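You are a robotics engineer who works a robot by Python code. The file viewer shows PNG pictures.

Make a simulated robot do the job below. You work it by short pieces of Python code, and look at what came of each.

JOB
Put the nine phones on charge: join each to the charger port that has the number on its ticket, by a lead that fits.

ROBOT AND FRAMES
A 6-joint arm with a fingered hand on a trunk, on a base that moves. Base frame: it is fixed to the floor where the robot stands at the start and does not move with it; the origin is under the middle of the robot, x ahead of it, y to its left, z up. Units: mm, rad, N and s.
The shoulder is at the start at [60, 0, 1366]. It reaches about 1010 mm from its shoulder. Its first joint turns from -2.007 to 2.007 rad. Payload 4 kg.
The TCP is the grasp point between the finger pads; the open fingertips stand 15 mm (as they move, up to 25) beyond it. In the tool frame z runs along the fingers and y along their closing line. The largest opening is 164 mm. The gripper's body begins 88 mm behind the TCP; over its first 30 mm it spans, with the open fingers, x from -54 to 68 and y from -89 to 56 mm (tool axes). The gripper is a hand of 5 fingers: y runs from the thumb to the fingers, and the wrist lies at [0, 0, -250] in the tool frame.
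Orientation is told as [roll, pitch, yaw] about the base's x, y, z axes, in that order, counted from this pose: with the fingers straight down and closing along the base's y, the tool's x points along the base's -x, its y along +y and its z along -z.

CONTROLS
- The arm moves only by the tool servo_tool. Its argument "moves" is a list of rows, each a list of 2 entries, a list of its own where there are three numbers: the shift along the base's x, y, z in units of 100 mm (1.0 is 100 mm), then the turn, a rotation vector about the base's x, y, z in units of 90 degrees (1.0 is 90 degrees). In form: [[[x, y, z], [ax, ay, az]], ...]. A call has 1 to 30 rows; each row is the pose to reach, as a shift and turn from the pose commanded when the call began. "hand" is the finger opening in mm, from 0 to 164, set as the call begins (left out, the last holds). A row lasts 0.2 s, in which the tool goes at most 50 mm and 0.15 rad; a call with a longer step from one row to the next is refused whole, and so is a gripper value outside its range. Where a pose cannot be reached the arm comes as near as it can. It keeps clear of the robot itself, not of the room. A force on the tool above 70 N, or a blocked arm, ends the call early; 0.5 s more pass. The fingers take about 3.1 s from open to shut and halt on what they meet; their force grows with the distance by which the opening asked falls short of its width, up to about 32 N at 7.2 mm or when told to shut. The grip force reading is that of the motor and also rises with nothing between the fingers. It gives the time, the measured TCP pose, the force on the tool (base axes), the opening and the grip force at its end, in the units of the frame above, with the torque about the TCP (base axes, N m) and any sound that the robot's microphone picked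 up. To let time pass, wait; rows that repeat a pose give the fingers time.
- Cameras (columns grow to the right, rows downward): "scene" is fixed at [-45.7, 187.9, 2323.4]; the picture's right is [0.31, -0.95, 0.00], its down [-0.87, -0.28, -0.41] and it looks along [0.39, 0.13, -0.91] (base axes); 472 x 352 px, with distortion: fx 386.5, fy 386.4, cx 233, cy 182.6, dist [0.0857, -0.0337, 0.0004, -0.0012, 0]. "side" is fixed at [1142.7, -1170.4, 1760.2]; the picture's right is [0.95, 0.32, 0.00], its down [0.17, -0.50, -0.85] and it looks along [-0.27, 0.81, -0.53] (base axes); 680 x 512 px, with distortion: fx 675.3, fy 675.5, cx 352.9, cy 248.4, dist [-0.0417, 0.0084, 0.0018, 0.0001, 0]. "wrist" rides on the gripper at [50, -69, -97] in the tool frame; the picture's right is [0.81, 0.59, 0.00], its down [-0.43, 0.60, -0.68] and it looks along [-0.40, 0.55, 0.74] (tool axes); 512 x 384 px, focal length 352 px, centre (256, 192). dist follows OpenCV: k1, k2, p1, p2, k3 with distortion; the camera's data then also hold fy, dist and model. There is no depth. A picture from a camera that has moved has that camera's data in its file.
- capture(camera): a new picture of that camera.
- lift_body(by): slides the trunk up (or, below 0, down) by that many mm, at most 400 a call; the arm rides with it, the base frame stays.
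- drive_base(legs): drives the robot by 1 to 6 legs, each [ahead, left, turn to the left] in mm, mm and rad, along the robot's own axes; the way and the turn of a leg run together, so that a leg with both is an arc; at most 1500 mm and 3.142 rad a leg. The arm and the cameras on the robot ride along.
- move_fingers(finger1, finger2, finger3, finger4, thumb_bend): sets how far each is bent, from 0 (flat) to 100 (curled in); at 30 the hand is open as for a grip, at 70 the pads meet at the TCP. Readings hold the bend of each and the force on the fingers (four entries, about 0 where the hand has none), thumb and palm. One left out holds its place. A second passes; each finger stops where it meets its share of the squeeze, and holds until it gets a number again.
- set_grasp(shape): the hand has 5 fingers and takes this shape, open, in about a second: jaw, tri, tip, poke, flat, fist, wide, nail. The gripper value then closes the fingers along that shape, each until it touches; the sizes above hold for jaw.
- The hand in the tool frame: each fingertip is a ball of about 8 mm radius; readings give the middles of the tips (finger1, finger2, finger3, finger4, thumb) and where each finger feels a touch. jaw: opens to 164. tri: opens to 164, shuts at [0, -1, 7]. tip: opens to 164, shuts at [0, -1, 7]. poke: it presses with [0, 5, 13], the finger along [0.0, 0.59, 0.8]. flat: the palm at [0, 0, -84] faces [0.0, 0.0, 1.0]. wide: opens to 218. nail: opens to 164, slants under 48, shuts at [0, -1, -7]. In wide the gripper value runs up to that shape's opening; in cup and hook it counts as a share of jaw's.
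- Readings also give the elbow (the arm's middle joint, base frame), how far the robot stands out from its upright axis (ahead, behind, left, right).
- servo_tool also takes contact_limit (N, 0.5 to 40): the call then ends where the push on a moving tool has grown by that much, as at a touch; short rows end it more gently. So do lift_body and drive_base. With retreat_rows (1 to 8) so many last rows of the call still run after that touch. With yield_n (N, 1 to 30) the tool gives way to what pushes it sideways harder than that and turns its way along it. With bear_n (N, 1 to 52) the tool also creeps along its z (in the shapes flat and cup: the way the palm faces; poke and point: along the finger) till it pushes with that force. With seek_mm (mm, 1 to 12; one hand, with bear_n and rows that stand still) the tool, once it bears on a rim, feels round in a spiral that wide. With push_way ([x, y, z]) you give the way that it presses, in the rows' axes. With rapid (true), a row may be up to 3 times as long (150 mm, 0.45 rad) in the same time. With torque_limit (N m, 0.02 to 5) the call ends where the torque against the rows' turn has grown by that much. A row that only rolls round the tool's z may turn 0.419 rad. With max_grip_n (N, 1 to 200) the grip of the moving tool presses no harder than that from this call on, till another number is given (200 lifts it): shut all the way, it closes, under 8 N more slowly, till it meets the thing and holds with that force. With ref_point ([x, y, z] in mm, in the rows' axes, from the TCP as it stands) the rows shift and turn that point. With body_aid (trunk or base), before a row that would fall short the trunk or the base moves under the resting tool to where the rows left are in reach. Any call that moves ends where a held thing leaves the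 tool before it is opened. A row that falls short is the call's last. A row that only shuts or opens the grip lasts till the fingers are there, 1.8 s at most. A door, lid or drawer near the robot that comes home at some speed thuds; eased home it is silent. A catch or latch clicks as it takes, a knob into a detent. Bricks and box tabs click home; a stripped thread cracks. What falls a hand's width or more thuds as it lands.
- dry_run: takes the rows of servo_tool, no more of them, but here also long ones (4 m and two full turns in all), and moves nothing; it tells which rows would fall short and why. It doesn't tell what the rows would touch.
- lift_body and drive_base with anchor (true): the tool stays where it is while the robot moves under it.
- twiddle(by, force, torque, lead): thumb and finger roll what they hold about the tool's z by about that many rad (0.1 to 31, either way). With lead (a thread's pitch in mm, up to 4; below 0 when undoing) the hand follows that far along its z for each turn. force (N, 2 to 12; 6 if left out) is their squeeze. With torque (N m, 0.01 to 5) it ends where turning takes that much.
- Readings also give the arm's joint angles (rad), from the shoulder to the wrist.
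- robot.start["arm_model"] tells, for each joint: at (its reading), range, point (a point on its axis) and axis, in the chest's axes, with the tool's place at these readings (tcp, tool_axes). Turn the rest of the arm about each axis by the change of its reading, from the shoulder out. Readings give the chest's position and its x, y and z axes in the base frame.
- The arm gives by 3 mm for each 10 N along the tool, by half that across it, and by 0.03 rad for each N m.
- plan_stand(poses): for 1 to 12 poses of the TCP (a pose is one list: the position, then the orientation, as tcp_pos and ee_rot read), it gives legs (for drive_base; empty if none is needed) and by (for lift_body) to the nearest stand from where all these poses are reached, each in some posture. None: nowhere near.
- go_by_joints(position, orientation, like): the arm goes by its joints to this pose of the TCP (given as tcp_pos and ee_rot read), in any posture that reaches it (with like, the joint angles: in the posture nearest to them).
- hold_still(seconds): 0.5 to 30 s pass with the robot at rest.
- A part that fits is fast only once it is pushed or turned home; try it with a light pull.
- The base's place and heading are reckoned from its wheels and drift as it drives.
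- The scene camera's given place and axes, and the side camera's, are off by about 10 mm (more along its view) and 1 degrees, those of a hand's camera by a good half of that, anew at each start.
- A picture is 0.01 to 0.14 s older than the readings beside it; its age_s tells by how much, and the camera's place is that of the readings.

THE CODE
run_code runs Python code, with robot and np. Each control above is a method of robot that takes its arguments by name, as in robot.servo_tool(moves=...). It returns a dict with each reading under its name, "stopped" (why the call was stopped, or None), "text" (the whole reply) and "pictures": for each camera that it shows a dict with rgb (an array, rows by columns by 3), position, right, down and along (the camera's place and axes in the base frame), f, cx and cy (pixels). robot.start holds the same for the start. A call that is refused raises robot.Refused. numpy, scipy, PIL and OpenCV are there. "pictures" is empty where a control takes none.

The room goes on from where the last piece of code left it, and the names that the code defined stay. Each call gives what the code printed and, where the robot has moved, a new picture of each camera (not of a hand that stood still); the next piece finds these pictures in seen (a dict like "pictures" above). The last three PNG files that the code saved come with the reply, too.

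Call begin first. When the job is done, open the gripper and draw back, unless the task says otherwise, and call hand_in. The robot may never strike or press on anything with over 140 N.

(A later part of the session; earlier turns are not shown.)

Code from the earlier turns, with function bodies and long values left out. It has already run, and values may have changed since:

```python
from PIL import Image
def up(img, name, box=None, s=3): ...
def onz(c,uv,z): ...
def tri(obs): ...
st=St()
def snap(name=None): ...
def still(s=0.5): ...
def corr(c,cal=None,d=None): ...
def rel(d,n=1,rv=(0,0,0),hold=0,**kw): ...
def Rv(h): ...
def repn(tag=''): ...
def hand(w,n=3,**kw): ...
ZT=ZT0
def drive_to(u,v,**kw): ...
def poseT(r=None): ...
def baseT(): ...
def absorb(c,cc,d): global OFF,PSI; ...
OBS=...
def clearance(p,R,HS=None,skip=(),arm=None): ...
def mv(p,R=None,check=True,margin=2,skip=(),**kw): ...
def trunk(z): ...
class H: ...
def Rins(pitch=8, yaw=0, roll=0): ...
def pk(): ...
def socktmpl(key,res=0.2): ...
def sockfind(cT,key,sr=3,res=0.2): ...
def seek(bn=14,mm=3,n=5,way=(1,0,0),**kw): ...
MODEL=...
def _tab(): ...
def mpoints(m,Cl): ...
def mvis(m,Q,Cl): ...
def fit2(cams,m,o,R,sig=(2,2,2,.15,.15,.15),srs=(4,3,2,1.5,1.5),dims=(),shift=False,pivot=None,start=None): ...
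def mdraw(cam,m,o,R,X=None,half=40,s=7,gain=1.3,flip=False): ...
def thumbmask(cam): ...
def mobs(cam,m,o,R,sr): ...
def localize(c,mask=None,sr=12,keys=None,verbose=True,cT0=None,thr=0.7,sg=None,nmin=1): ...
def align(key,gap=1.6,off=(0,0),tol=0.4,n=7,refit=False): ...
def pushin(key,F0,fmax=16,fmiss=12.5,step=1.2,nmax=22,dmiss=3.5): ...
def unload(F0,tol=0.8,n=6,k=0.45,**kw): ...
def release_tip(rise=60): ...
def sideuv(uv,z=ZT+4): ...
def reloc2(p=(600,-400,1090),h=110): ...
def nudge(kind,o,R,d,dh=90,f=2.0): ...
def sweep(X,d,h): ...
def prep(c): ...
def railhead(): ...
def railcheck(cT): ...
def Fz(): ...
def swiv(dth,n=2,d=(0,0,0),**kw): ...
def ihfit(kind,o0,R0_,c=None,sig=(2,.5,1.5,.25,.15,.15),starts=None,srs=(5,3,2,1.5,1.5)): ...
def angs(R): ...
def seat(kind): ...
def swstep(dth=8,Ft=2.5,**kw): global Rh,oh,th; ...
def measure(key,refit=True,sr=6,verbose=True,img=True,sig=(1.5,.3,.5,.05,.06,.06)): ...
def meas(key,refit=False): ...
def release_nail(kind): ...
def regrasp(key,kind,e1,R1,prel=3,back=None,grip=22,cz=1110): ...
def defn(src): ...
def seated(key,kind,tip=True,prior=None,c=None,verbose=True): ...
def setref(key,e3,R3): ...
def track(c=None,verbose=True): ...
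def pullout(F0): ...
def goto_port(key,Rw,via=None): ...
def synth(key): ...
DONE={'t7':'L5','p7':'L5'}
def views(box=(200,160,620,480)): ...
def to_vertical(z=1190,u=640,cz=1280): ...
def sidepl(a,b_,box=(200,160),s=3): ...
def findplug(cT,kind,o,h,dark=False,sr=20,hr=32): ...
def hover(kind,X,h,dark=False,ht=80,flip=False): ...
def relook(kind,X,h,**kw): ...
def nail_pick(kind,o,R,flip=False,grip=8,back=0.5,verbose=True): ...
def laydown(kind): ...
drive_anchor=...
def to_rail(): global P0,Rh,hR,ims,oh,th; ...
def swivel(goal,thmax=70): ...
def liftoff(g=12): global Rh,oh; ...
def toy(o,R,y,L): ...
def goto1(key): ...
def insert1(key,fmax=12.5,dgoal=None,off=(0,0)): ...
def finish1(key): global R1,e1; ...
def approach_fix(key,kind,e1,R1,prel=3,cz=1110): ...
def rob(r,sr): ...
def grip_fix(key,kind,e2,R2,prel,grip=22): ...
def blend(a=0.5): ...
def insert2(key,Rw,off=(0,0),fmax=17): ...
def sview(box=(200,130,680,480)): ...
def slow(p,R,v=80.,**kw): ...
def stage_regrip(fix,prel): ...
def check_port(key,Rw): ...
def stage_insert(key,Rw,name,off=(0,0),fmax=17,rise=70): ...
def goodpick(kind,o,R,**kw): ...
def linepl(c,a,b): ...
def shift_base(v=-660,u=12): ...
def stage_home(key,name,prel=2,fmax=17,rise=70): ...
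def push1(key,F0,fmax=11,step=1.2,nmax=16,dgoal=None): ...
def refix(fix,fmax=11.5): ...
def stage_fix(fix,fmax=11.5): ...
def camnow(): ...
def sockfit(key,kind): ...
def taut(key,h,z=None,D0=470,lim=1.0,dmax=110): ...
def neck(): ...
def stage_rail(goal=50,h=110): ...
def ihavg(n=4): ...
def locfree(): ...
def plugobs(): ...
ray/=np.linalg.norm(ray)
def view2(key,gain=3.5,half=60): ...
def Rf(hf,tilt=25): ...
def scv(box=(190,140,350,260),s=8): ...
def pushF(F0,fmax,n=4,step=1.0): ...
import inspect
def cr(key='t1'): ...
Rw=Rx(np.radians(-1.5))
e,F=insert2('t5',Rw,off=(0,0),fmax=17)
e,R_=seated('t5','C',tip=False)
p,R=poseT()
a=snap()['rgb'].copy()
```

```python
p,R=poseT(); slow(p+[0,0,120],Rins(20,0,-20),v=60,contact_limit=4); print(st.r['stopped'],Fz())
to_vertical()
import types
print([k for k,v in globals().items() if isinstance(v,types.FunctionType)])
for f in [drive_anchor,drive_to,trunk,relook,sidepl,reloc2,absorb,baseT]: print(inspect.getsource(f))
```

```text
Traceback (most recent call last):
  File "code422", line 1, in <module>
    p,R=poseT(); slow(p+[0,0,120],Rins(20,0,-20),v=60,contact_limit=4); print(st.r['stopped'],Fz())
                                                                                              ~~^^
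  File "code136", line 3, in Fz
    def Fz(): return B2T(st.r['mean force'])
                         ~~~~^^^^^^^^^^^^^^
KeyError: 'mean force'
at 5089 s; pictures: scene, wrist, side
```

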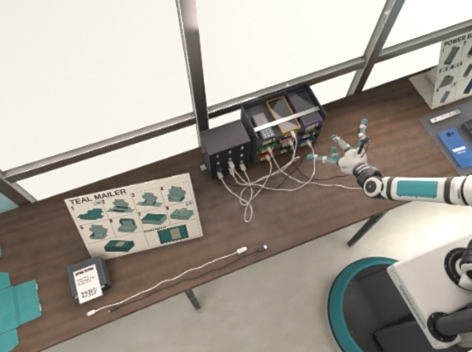

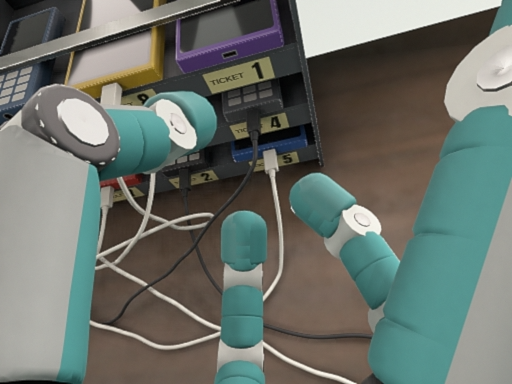

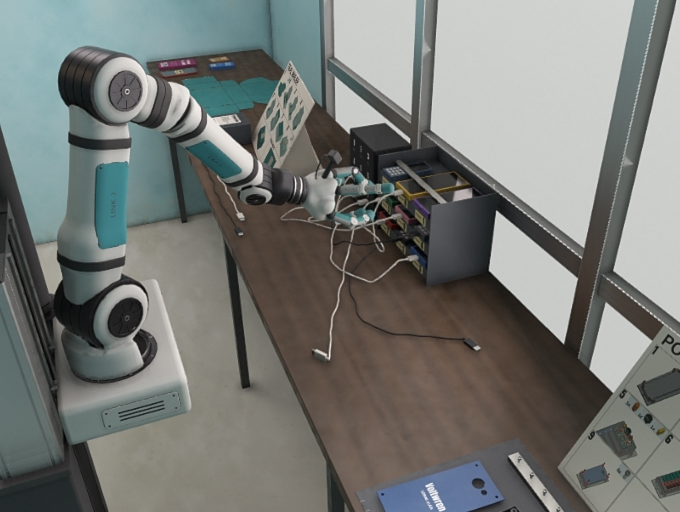

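```python
print(st.r['stopped'],poseT()[0])
defn('''
def Fz(): return B2T(st.r.get('mean force',st.r['wrist_force']))
''')
to_vertical()
import types
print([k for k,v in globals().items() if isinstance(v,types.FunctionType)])
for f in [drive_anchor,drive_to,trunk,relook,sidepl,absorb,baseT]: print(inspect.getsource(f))
s2=scv((60,120,420,330),4)
```

```text
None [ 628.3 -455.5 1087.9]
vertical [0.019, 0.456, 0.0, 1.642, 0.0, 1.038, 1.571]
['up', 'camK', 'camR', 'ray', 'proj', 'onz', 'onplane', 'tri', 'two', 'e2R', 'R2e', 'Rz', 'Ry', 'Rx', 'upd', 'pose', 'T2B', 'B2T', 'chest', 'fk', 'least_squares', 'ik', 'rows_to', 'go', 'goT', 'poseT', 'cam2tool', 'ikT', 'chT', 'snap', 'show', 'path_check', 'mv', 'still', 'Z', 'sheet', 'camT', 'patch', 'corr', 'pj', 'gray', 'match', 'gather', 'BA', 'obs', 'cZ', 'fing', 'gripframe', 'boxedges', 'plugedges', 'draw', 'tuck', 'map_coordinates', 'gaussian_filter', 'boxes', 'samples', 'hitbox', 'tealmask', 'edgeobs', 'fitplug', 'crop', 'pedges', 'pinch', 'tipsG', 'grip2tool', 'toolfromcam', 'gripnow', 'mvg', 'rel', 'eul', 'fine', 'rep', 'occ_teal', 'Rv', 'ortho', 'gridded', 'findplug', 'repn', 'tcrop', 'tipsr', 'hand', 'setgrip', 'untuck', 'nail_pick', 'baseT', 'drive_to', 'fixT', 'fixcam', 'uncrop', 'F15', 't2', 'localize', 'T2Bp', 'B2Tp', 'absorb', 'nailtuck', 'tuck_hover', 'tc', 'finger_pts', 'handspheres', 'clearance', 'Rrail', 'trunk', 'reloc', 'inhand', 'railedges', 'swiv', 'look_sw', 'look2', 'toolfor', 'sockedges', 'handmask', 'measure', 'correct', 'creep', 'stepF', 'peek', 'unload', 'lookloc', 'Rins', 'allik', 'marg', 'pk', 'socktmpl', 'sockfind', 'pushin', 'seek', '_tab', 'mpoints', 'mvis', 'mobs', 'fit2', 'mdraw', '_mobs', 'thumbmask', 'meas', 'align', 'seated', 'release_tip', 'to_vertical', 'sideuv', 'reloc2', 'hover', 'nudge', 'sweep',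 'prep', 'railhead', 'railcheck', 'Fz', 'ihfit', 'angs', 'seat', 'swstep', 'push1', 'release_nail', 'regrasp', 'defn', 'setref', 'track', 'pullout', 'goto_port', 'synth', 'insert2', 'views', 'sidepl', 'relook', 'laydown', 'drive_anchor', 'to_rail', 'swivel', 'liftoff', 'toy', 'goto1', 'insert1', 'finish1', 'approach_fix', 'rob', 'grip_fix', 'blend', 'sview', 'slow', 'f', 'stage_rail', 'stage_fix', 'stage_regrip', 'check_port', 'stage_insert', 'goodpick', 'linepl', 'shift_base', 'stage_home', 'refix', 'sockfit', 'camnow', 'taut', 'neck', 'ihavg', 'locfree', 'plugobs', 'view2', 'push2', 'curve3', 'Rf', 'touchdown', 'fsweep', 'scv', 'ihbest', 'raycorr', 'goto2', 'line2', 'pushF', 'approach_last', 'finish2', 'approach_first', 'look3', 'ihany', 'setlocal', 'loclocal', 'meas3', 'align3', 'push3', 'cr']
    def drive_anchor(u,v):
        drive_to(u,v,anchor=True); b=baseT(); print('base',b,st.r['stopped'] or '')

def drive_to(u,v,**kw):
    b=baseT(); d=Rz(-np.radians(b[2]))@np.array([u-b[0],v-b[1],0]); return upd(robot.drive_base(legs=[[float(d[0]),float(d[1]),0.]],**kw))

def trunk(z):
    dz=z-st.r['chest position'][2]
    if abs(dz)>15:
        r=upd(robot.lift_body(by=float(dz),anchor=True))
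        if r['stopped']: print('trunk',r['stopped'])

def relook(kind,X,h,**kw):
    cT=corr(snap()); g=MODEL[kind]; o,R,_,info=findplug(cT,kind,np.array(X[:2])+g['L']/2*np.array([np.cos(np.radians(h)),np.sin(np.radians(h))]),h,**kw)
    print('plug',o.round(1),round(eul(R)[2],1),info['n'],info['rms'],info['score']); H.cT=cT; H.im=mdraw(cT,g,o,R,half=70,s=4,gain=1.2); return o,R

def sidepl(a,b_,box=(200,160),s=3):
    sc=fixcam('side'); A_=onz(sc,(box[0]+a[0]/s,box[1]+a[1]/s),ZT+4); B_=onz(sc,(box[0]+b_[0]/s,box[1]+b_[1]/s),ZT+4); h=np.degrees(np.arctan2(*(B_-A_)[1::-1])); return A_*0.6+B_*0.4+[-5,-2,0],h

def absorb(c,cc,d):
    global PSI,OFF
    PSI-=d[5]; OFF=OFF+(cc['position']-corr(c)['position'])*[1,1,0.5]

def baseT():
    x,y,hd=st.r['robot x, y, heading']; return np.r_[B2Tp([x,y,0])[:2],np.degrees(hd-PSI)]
at 5103 s; pictures: scene, wrist, side, sc.png
```

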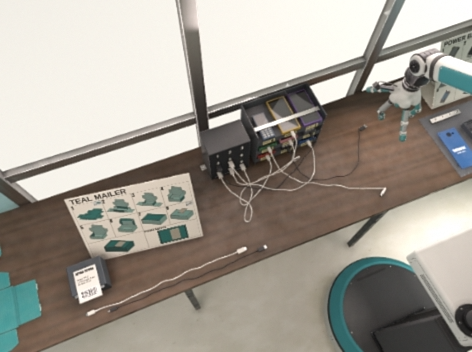

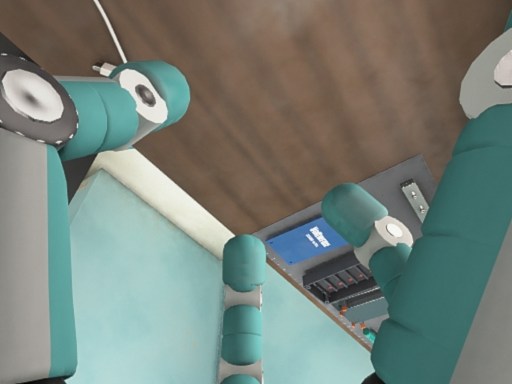

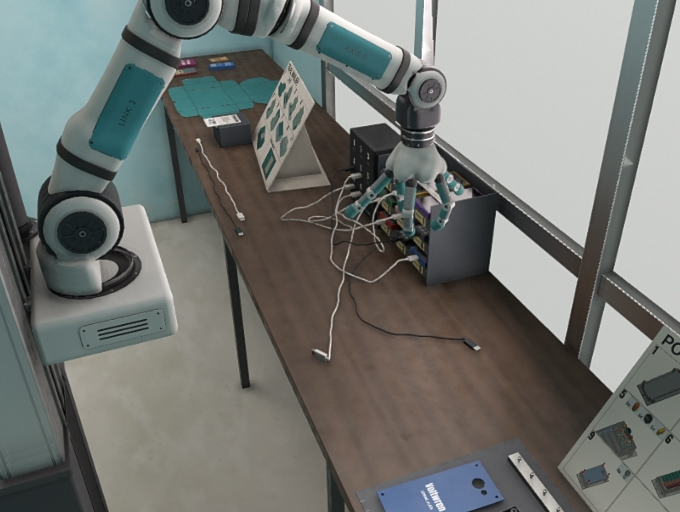

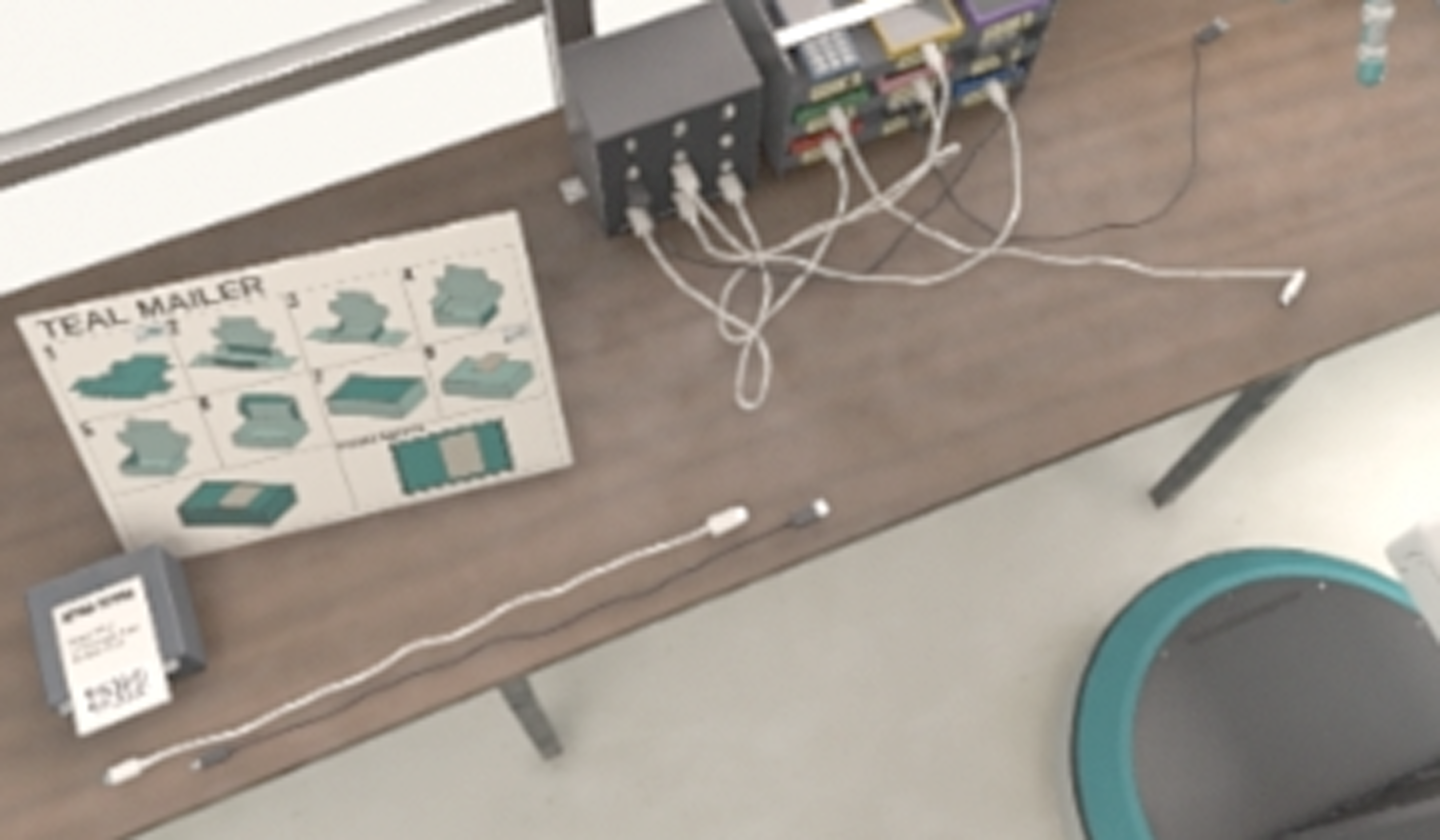

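```python
for pp in [(225,760),(195,767),(790,520),(830,508),(145,765),(105,778),(705,527),(750,513)]: print(pp,onz(s2,(60+pp[0]/4,120+pp[1]/4),ZT+4).round(0))
print(OBS['printer'],OBS['sign'])
hand(24,6)
for h in (90,100):
    for v in (508,480,450): print(h,v,clearance(np.array([415,v,ZT+4.]),Rv(h)))
hand(70,3)
mv([520,-662,1230],Rv(60)); drive_to(5,-100); print(baseT(),st.r['stopped']); drive_to(5,420); print(baseT(),st.r['stopped'],poseT()[0])
```

```text
(225, 760) [419. 490. 855.]
(195, 767) [424. 515. 855.]
(790, 520) [426. -66. 855.]
(830, 508) [ 422. -106.  855.]
(145, 765) [443. 556. 855.]
(105, 778) [446. 590. 855.]
(705, 527) [450.  13. 855.]
(750, 513) [447. -33. 855.]
([450, 490, 800], [610, 620, 915]) ([585, 88, 800], [750, 530, 990])
90 508 (-25.1, 'printer', 'finger2.0')
90 480 (-25.1, 'printer', 'finger2.0')
90 450 (-6.3, 'printer', 'finger2.0')
100 508 (-17.9, 'printer', 'finger2.0')
100 480 (-17.9, 'printer', 'finger2.0')
100 450 (-14.5, 'printer', 'finger2.0')
[ -0.75 -99.54   0.87] None
[  0.91 420.63   1.33] None [ 506.25  430.54 1230.8 ]
at 5116 s; pictures: scene, wrist, side
```

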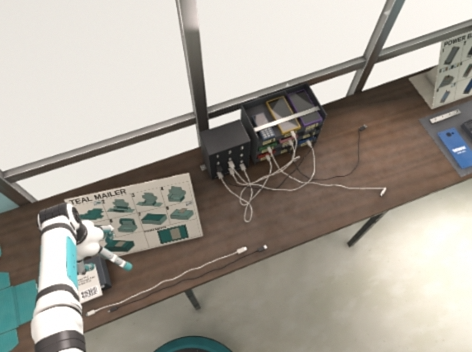

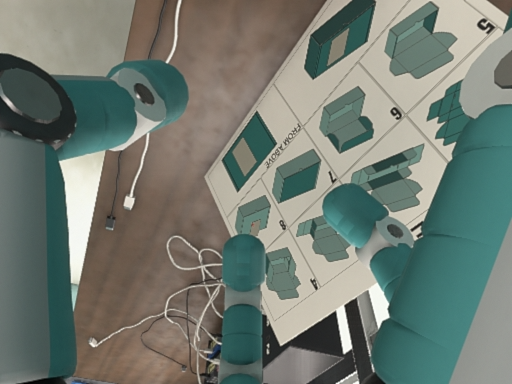

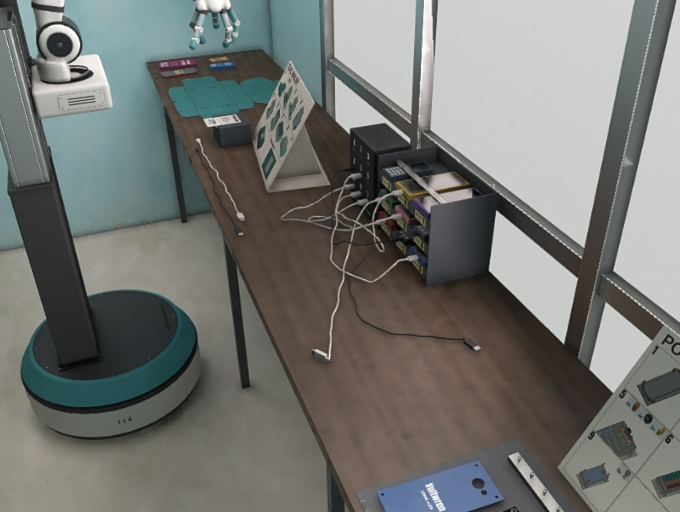

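```python
mv([455,500,1100],Rv(85)); mv([455,545,1020],Rv(85)); still(0.7); cA=corr(snap()); up(cA['rgb'],'a.png',s=2)
mv([400,560,1040],Rv(130)); still(0.7); cB=corr(snap()); up(cB['rgb'],'b.png',s=2)
```

```text
at 5122 s; pictures: scene, wrist, side, a.png, b.png
```

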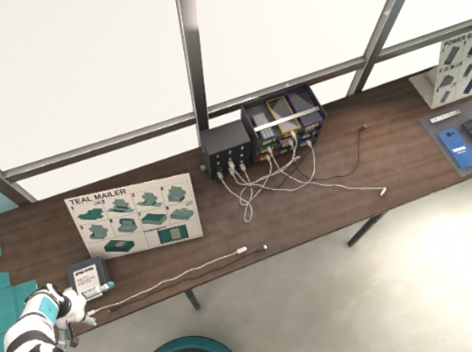

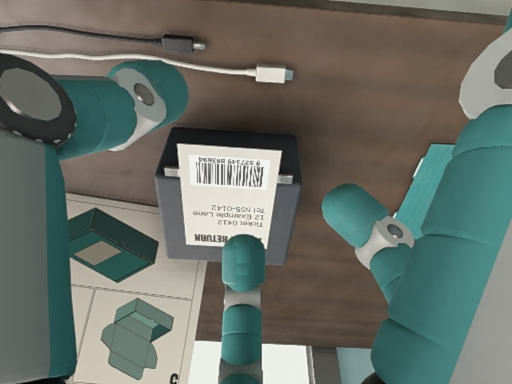

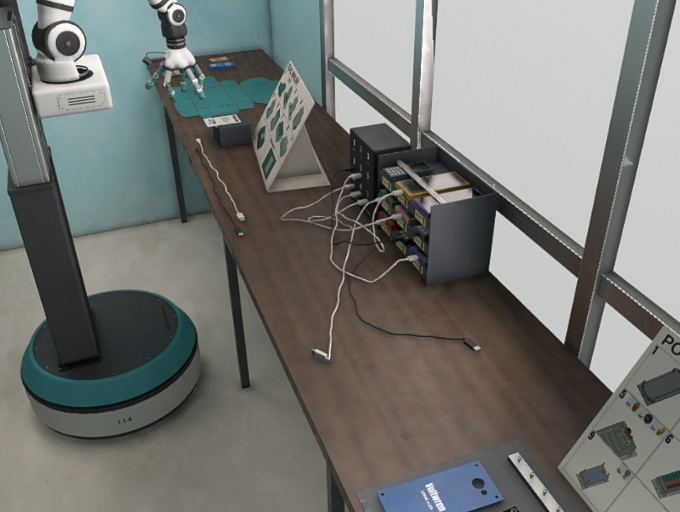

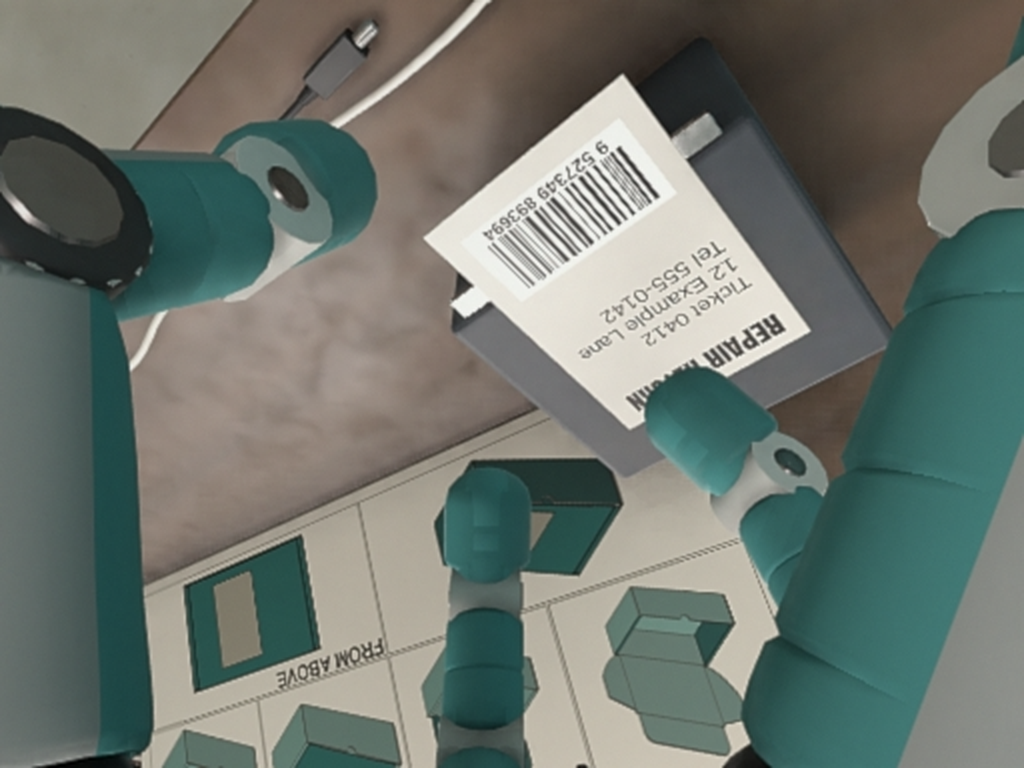

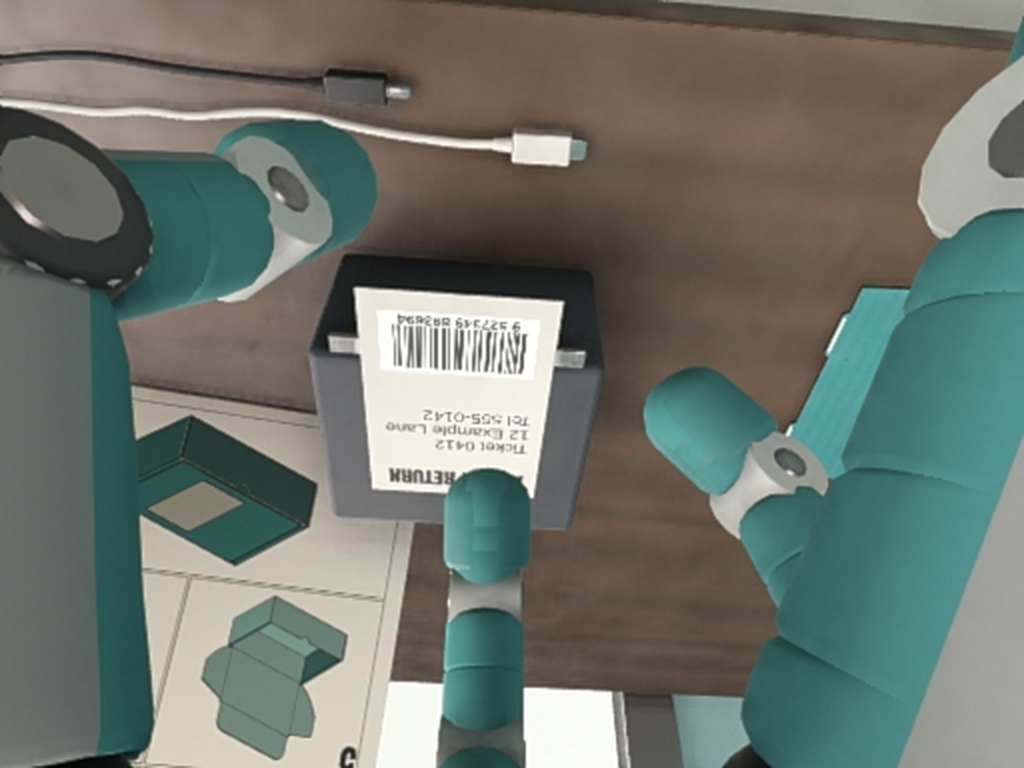

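```python
def T2(a,b): 
    return tri([cA,cB],[np.array(a)/2,np.array(b)/2]) 
pairs={'paperR':((424,237),(354,288)),'paperL':((622,74),(564,301)),'topR':((452,330),(310,352)),'topL':((757,118),(603,368)),'baseL':((703,38),(592,270)),'backR':((625,476),(333,515))}
for k,(a,b) in pairs.items():
    oa,ra=ray(cA,np.array(a)/2); ob,rb=ray(cB,np.array(b)/2); t=np.linalg.lstsq(np.array([ra,-rb]).T,ob-oa,rcond=None)[0]; print(k,((oa+ra*t[0]+ob+rb*t[1])/2).round(0),np.linalg.norm(oa+ra*t[0]-ob-rb*t[1]).round(1))
for k,pp in {'Btail':(326,86),'Bfront':(386,90),'Ctail':(513,147),'Cfront':(570,150),'L7':(355,128),'edge':(660,14)}.items(): print(k,onz(cB,np.array(pp)/2,ZT+4).round(1))
```

```text
paperR [462. 512. 925.] 0.2
paperL [461. 589. 925.] 1.5
topR [495. 492. 924.] 0.2
topL [500. 611. 916.] 1.6
baseL [497. 610. 847.] 2.5
backR [606. 491. 920.] 0.7
Btail [415.1 492.2 855.3]
Bfront [414.7 515.8 855.3]
Ctail [433.7 567.8 855.3]
Cfront [433.  591.6 855.3]
L7 [431.1 502.5 855.3]
edge [378.8 617.6 855.3]
at 5122 s; pictures: none, as the robot has not moved
```

```python
OBS['printer']=([490,488,800],[612,615,926]); OBS['label']=([457,508,915],[500,593,930])
mv([440,480,1120],Rv(100)); mv([520,430,1230],Rv(60)); drive_to(8,-100); drive_to(15,-489); print(baseT(),st.r['stopped'])
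mv([590,-420,1130],Rv(70)); cc=reloc2((600,-420,1100),110)
if cc is None: print('no fix')
print(baseT())
```

```text
[  13.35 -485.18    0.99] None
  loc ['td7', 'td2'] rms 0.03 d [ 3.98  9.79 -0.08] [ 0.01 -0.    0.13]
[  17.54 -476.49    1.11]
at 5134 s; pictures: scene, wrist, side
```

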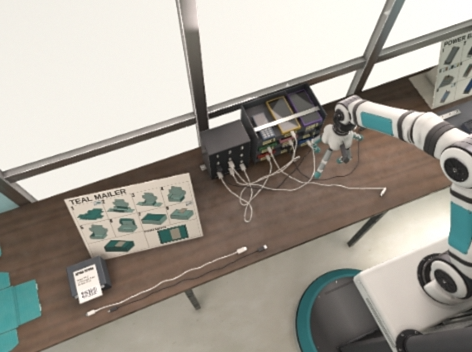

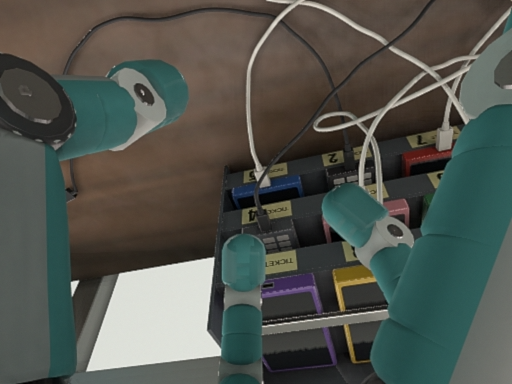

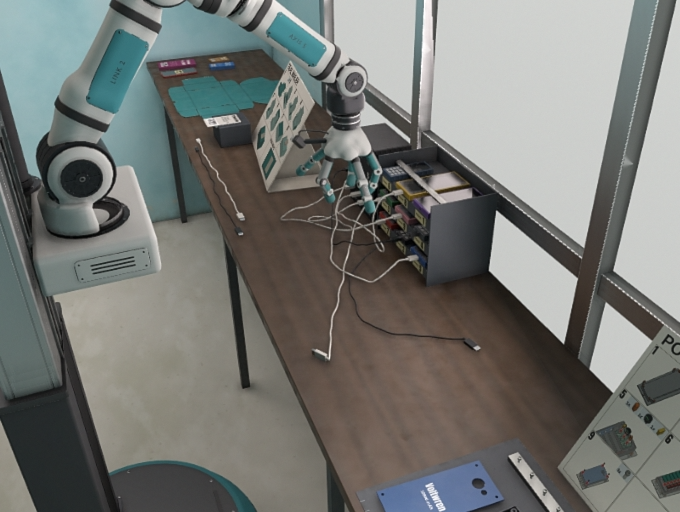

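```python
H.kind='A'; H.dark=True; H.bias=np.zeros(3); H.off=np.zeros(2)
mv([520,-300,1130],Rv(10)); mv([470,-150,1080],Rv(-80))
o,R=hover('A',np.array([421,-83]),-93); Image.fromarray(H.im).save('ih.png'); print(st.r['joint angles'],MODEL['A'])
```

```text
Traceback (most recent call last):
  File "code428", line 2, in <module>
    mv([520,-300,1130],Rv(10)); mv([470,-150,1080],Rv(-80))
                                ~~^^^^^^^^^^^^^^^^^^^^^^^^^
  File "code80", line 37, in mv
    if w>1.5 or mj>0.8: raise RuntimeError(f'unreachable {w:.1f} {mj:.2f} {q}')
                        ^^^^^^^^^^^^^^^^^^^^^^^^^^^^^^^^^^^^^^^^^^^^^^^^^^^^^^^
RuntimeError: unreachable 97.4 0.24 [-0.5   0.41  0.    2.04  0.44  0.62  3.  ]
at 5138 s; pictures: scene, wrist, side
```

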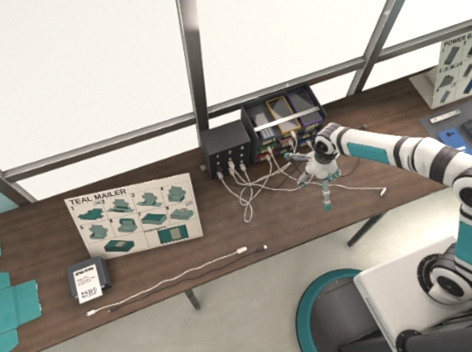

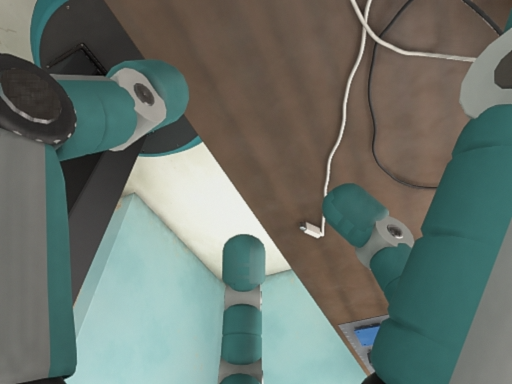

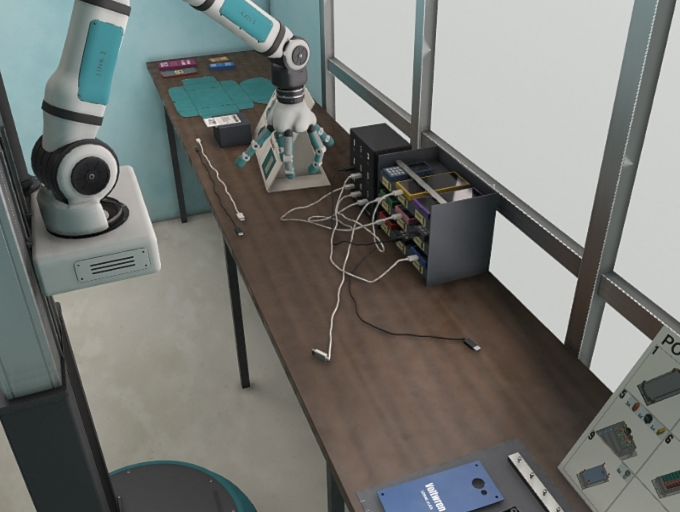

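```python
mv([500,-500,1180],Rv(10)); drive_to(10,80); print(baseT(),st.r['stopped'],poseT()[0])
mv([460,-80,1080],Rv(-80))
o,R=hover('A',np.array([421,-83]),-93); Image.fromarray(H.im).save('ih.png'); print(st.r['joint angles'],MODEL['A'])
```

```text
[12.62 85.62  0.48] None [ 496.77   57.98 1177.95]
plug [421.7 -87.3 855. ] -86.9 81 0.49 50.4
[0.487, 0.613, 0.0, 2.164, 0.003, 0.361, 2.719] {'L': 28.05, 'w': 16.2, 'h': 7.5, 'r': 1.0, 'l': 9.0, 'mw': 12.5, 'mh': 4.75, 'mr': 0.8, 'rl': 9.0, 'r1': 3.3, 'r2': 2.05, 'nonose': 0}
at 5149 s; pictures: scene, wrist, side, ih.png
```

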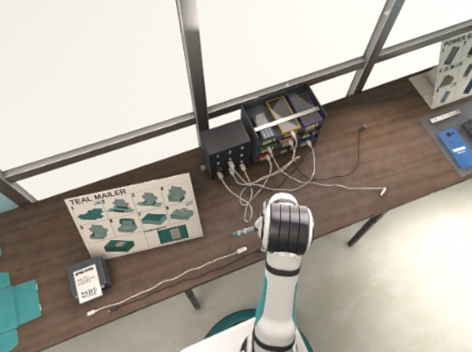

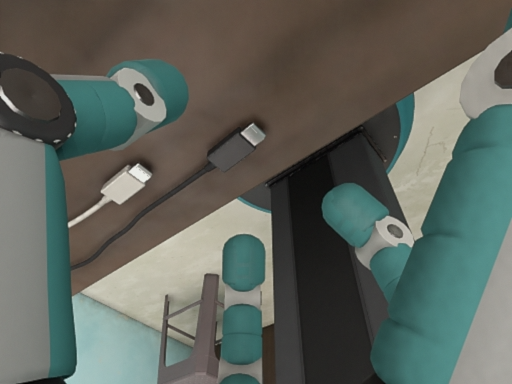

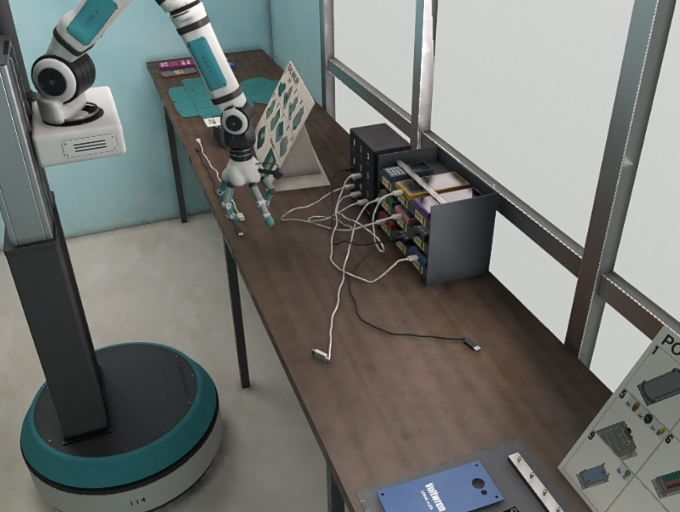

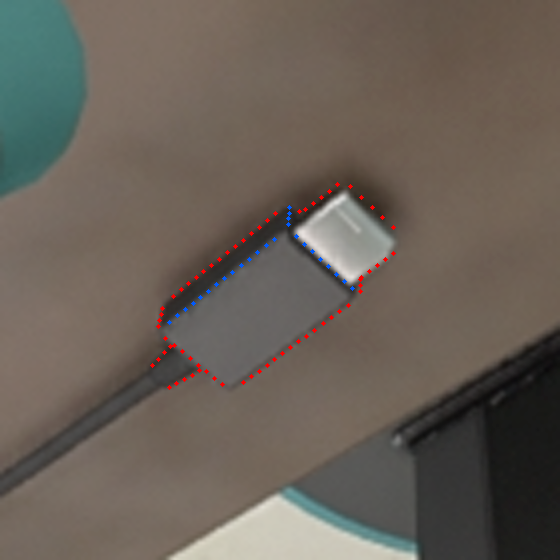

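```python
ok=goodpick('A',o,R,back=1.0); print(ok)
```

```text
picked p [421.17 -72.4  874.45] w 16.8 gf 7.8 ff [0.0, 3.3, 2.9, 0.1, 6.2, 0.0] F [-0.11  0.22 -0.18] tips [7.7, 12.3, -7.6] [-9.2, 12.4, -8.3] [0.0, -15.3, -8.8] [[9.0, 7.0, -5.6], [-8.9, 7.2, -6.8], [-0.4, -9.4, -7.0]] 
  in hand [14.2 -0.7 -4.8] th -0 yaw 2 roll 7 24.1
True
at 5160 s; pictures: scene, wrist, side, ih.png
```

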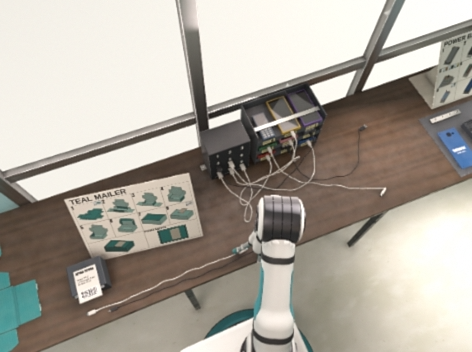

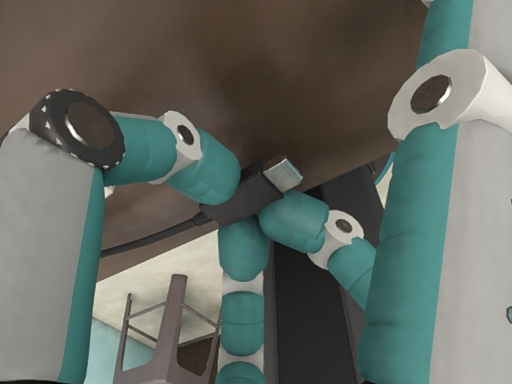

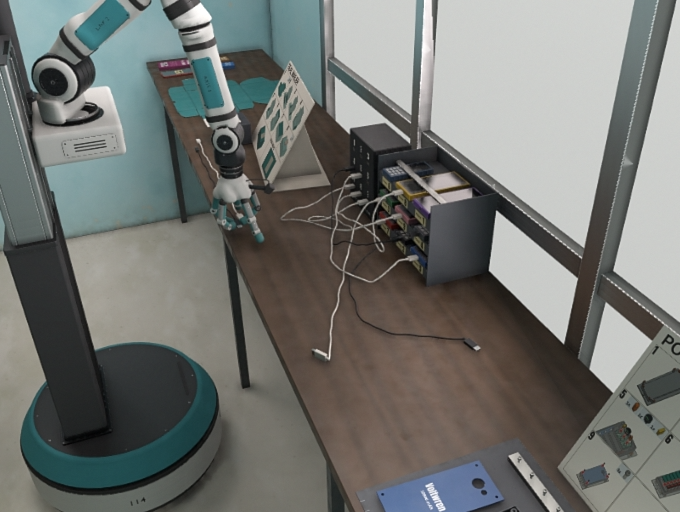

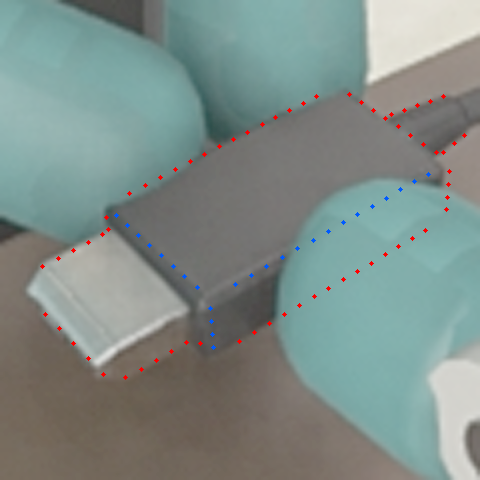

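```python
slow([428,-150,1000],Rv(-85),v=80); slow([432,-170,1150],Rv(-70),v=80); repn('')
drive_to(12,-100); print(baseT(),poseT()[0],st.r['stopped']); s2=scv((60,120,420,330),4)
```

```text
p [ 431.22 -167.69 1147.35] w 16.6 gf 7.7 ff [0.0, 3.9, 3.4, 0.1, 7.4, 0.1] F [-0.02 -0.5  -0.2 ] tips [8.3, 13.3, -8.2] [-9.2, 12.4, -8.3] [-0.4, -14.9, -8.3] [[9.6, 5.5, -4.1], [-8.7, 6.7, -5.7], [0.0, -10.2, -6.9]] 
[  11.47 -100.58    0.65] [ 431.45 -354.1  1148.05] None
at 5167 s; pictures: scene, wrist, side, sc.png
```

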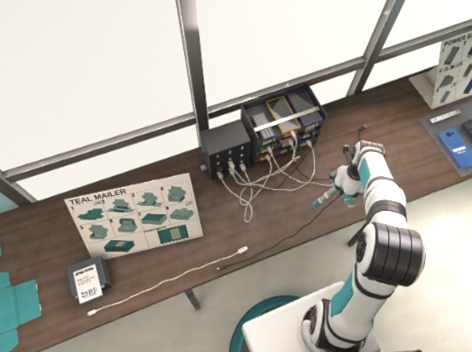

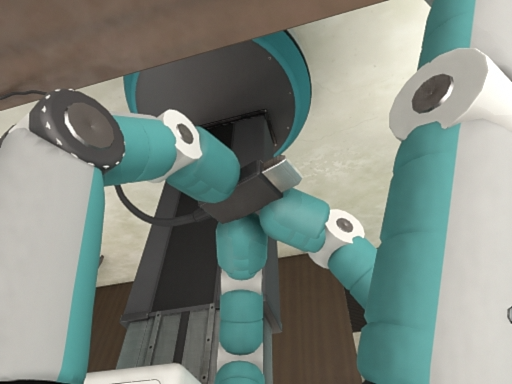

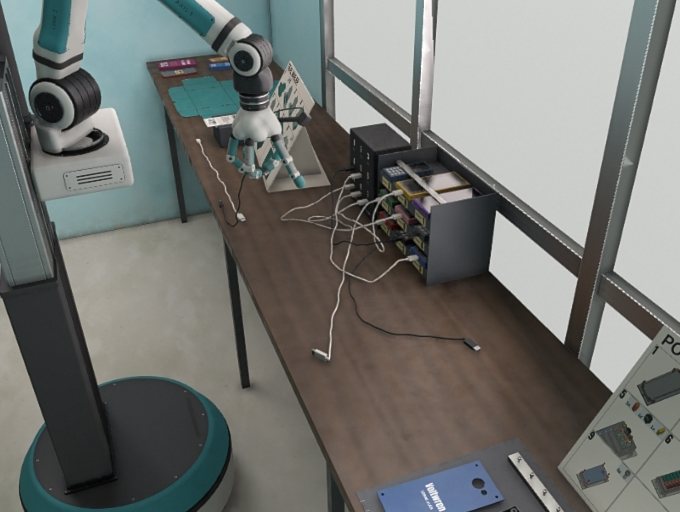

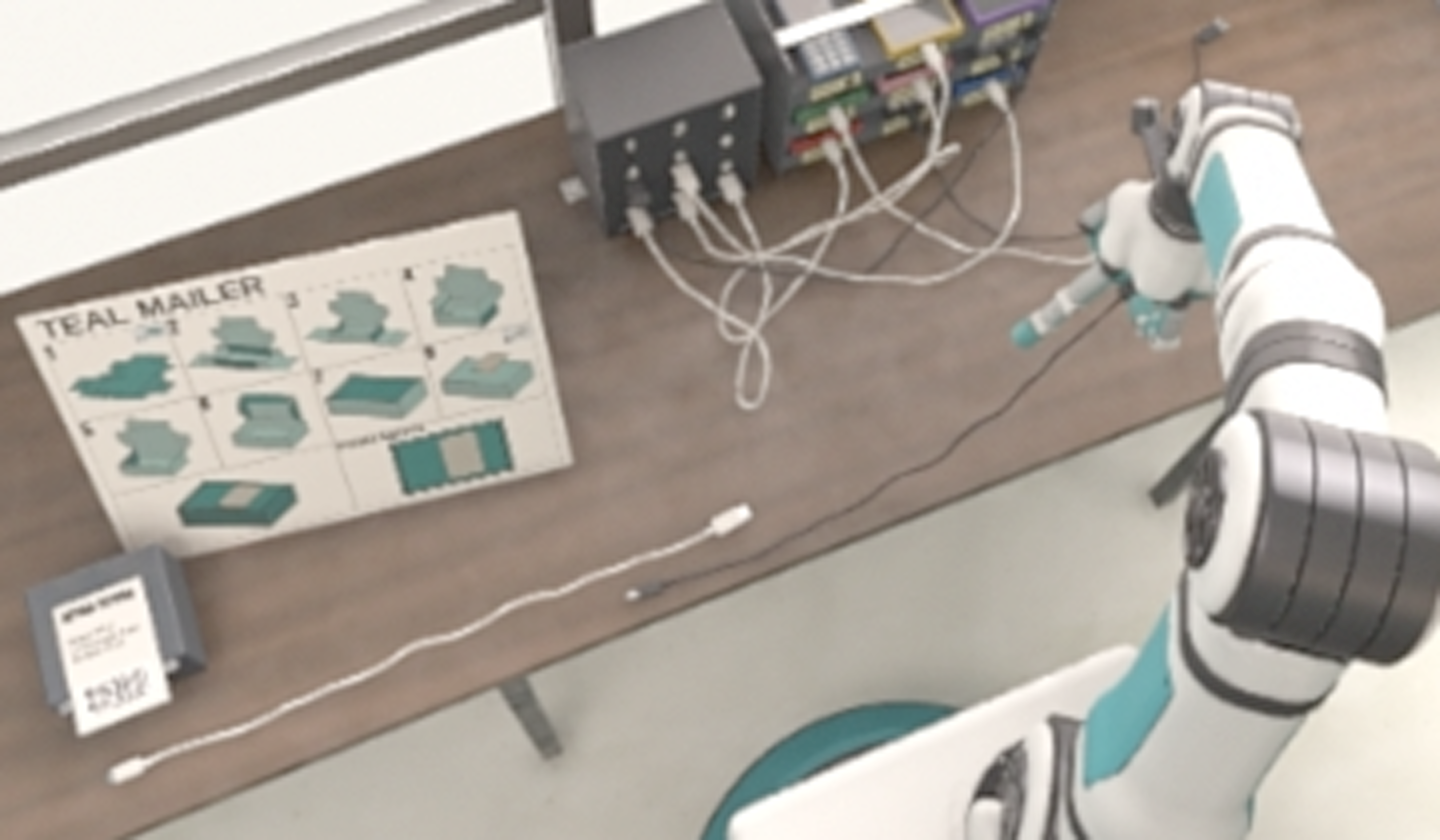

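```python
slow([445,-330,1230],Rv(-55),v=80); drive_to(15,-290); p=poseT()[0]; print(p)
slow([500,p[1]+40,1240],Rv(-40),v=80); drive_to(15,-489); print(baseT(),poseT()[0],st.r['stopped']); repn(''); s2=scv((160,110,420,290),5); sc=sview()
```

```text
[ 451.21 -519.38 1230.45]
[  12.76 -488.82    0.77] [ 495.18 -674.48 1239.45] None
 p [ 495.18 -674.48 1239.45] w 16.4 gf 8.1 ff [0.0, 3.6, 3.7, 0.0, 7.4, 0.0] F [-0.06  0.56 -0.3 ] tips [9.2, 13.2, -7.8] [-9.0, 12.6, -7.5] [-0.4, -14.5, -7.8] [[9.0, 6.1, -6.6], [-8.7, 6.5, -7.7], [-0.4, -10.7, -6.9]]
at 5176 s; pictures: scene, wrist, side, sc.png, side.png
```

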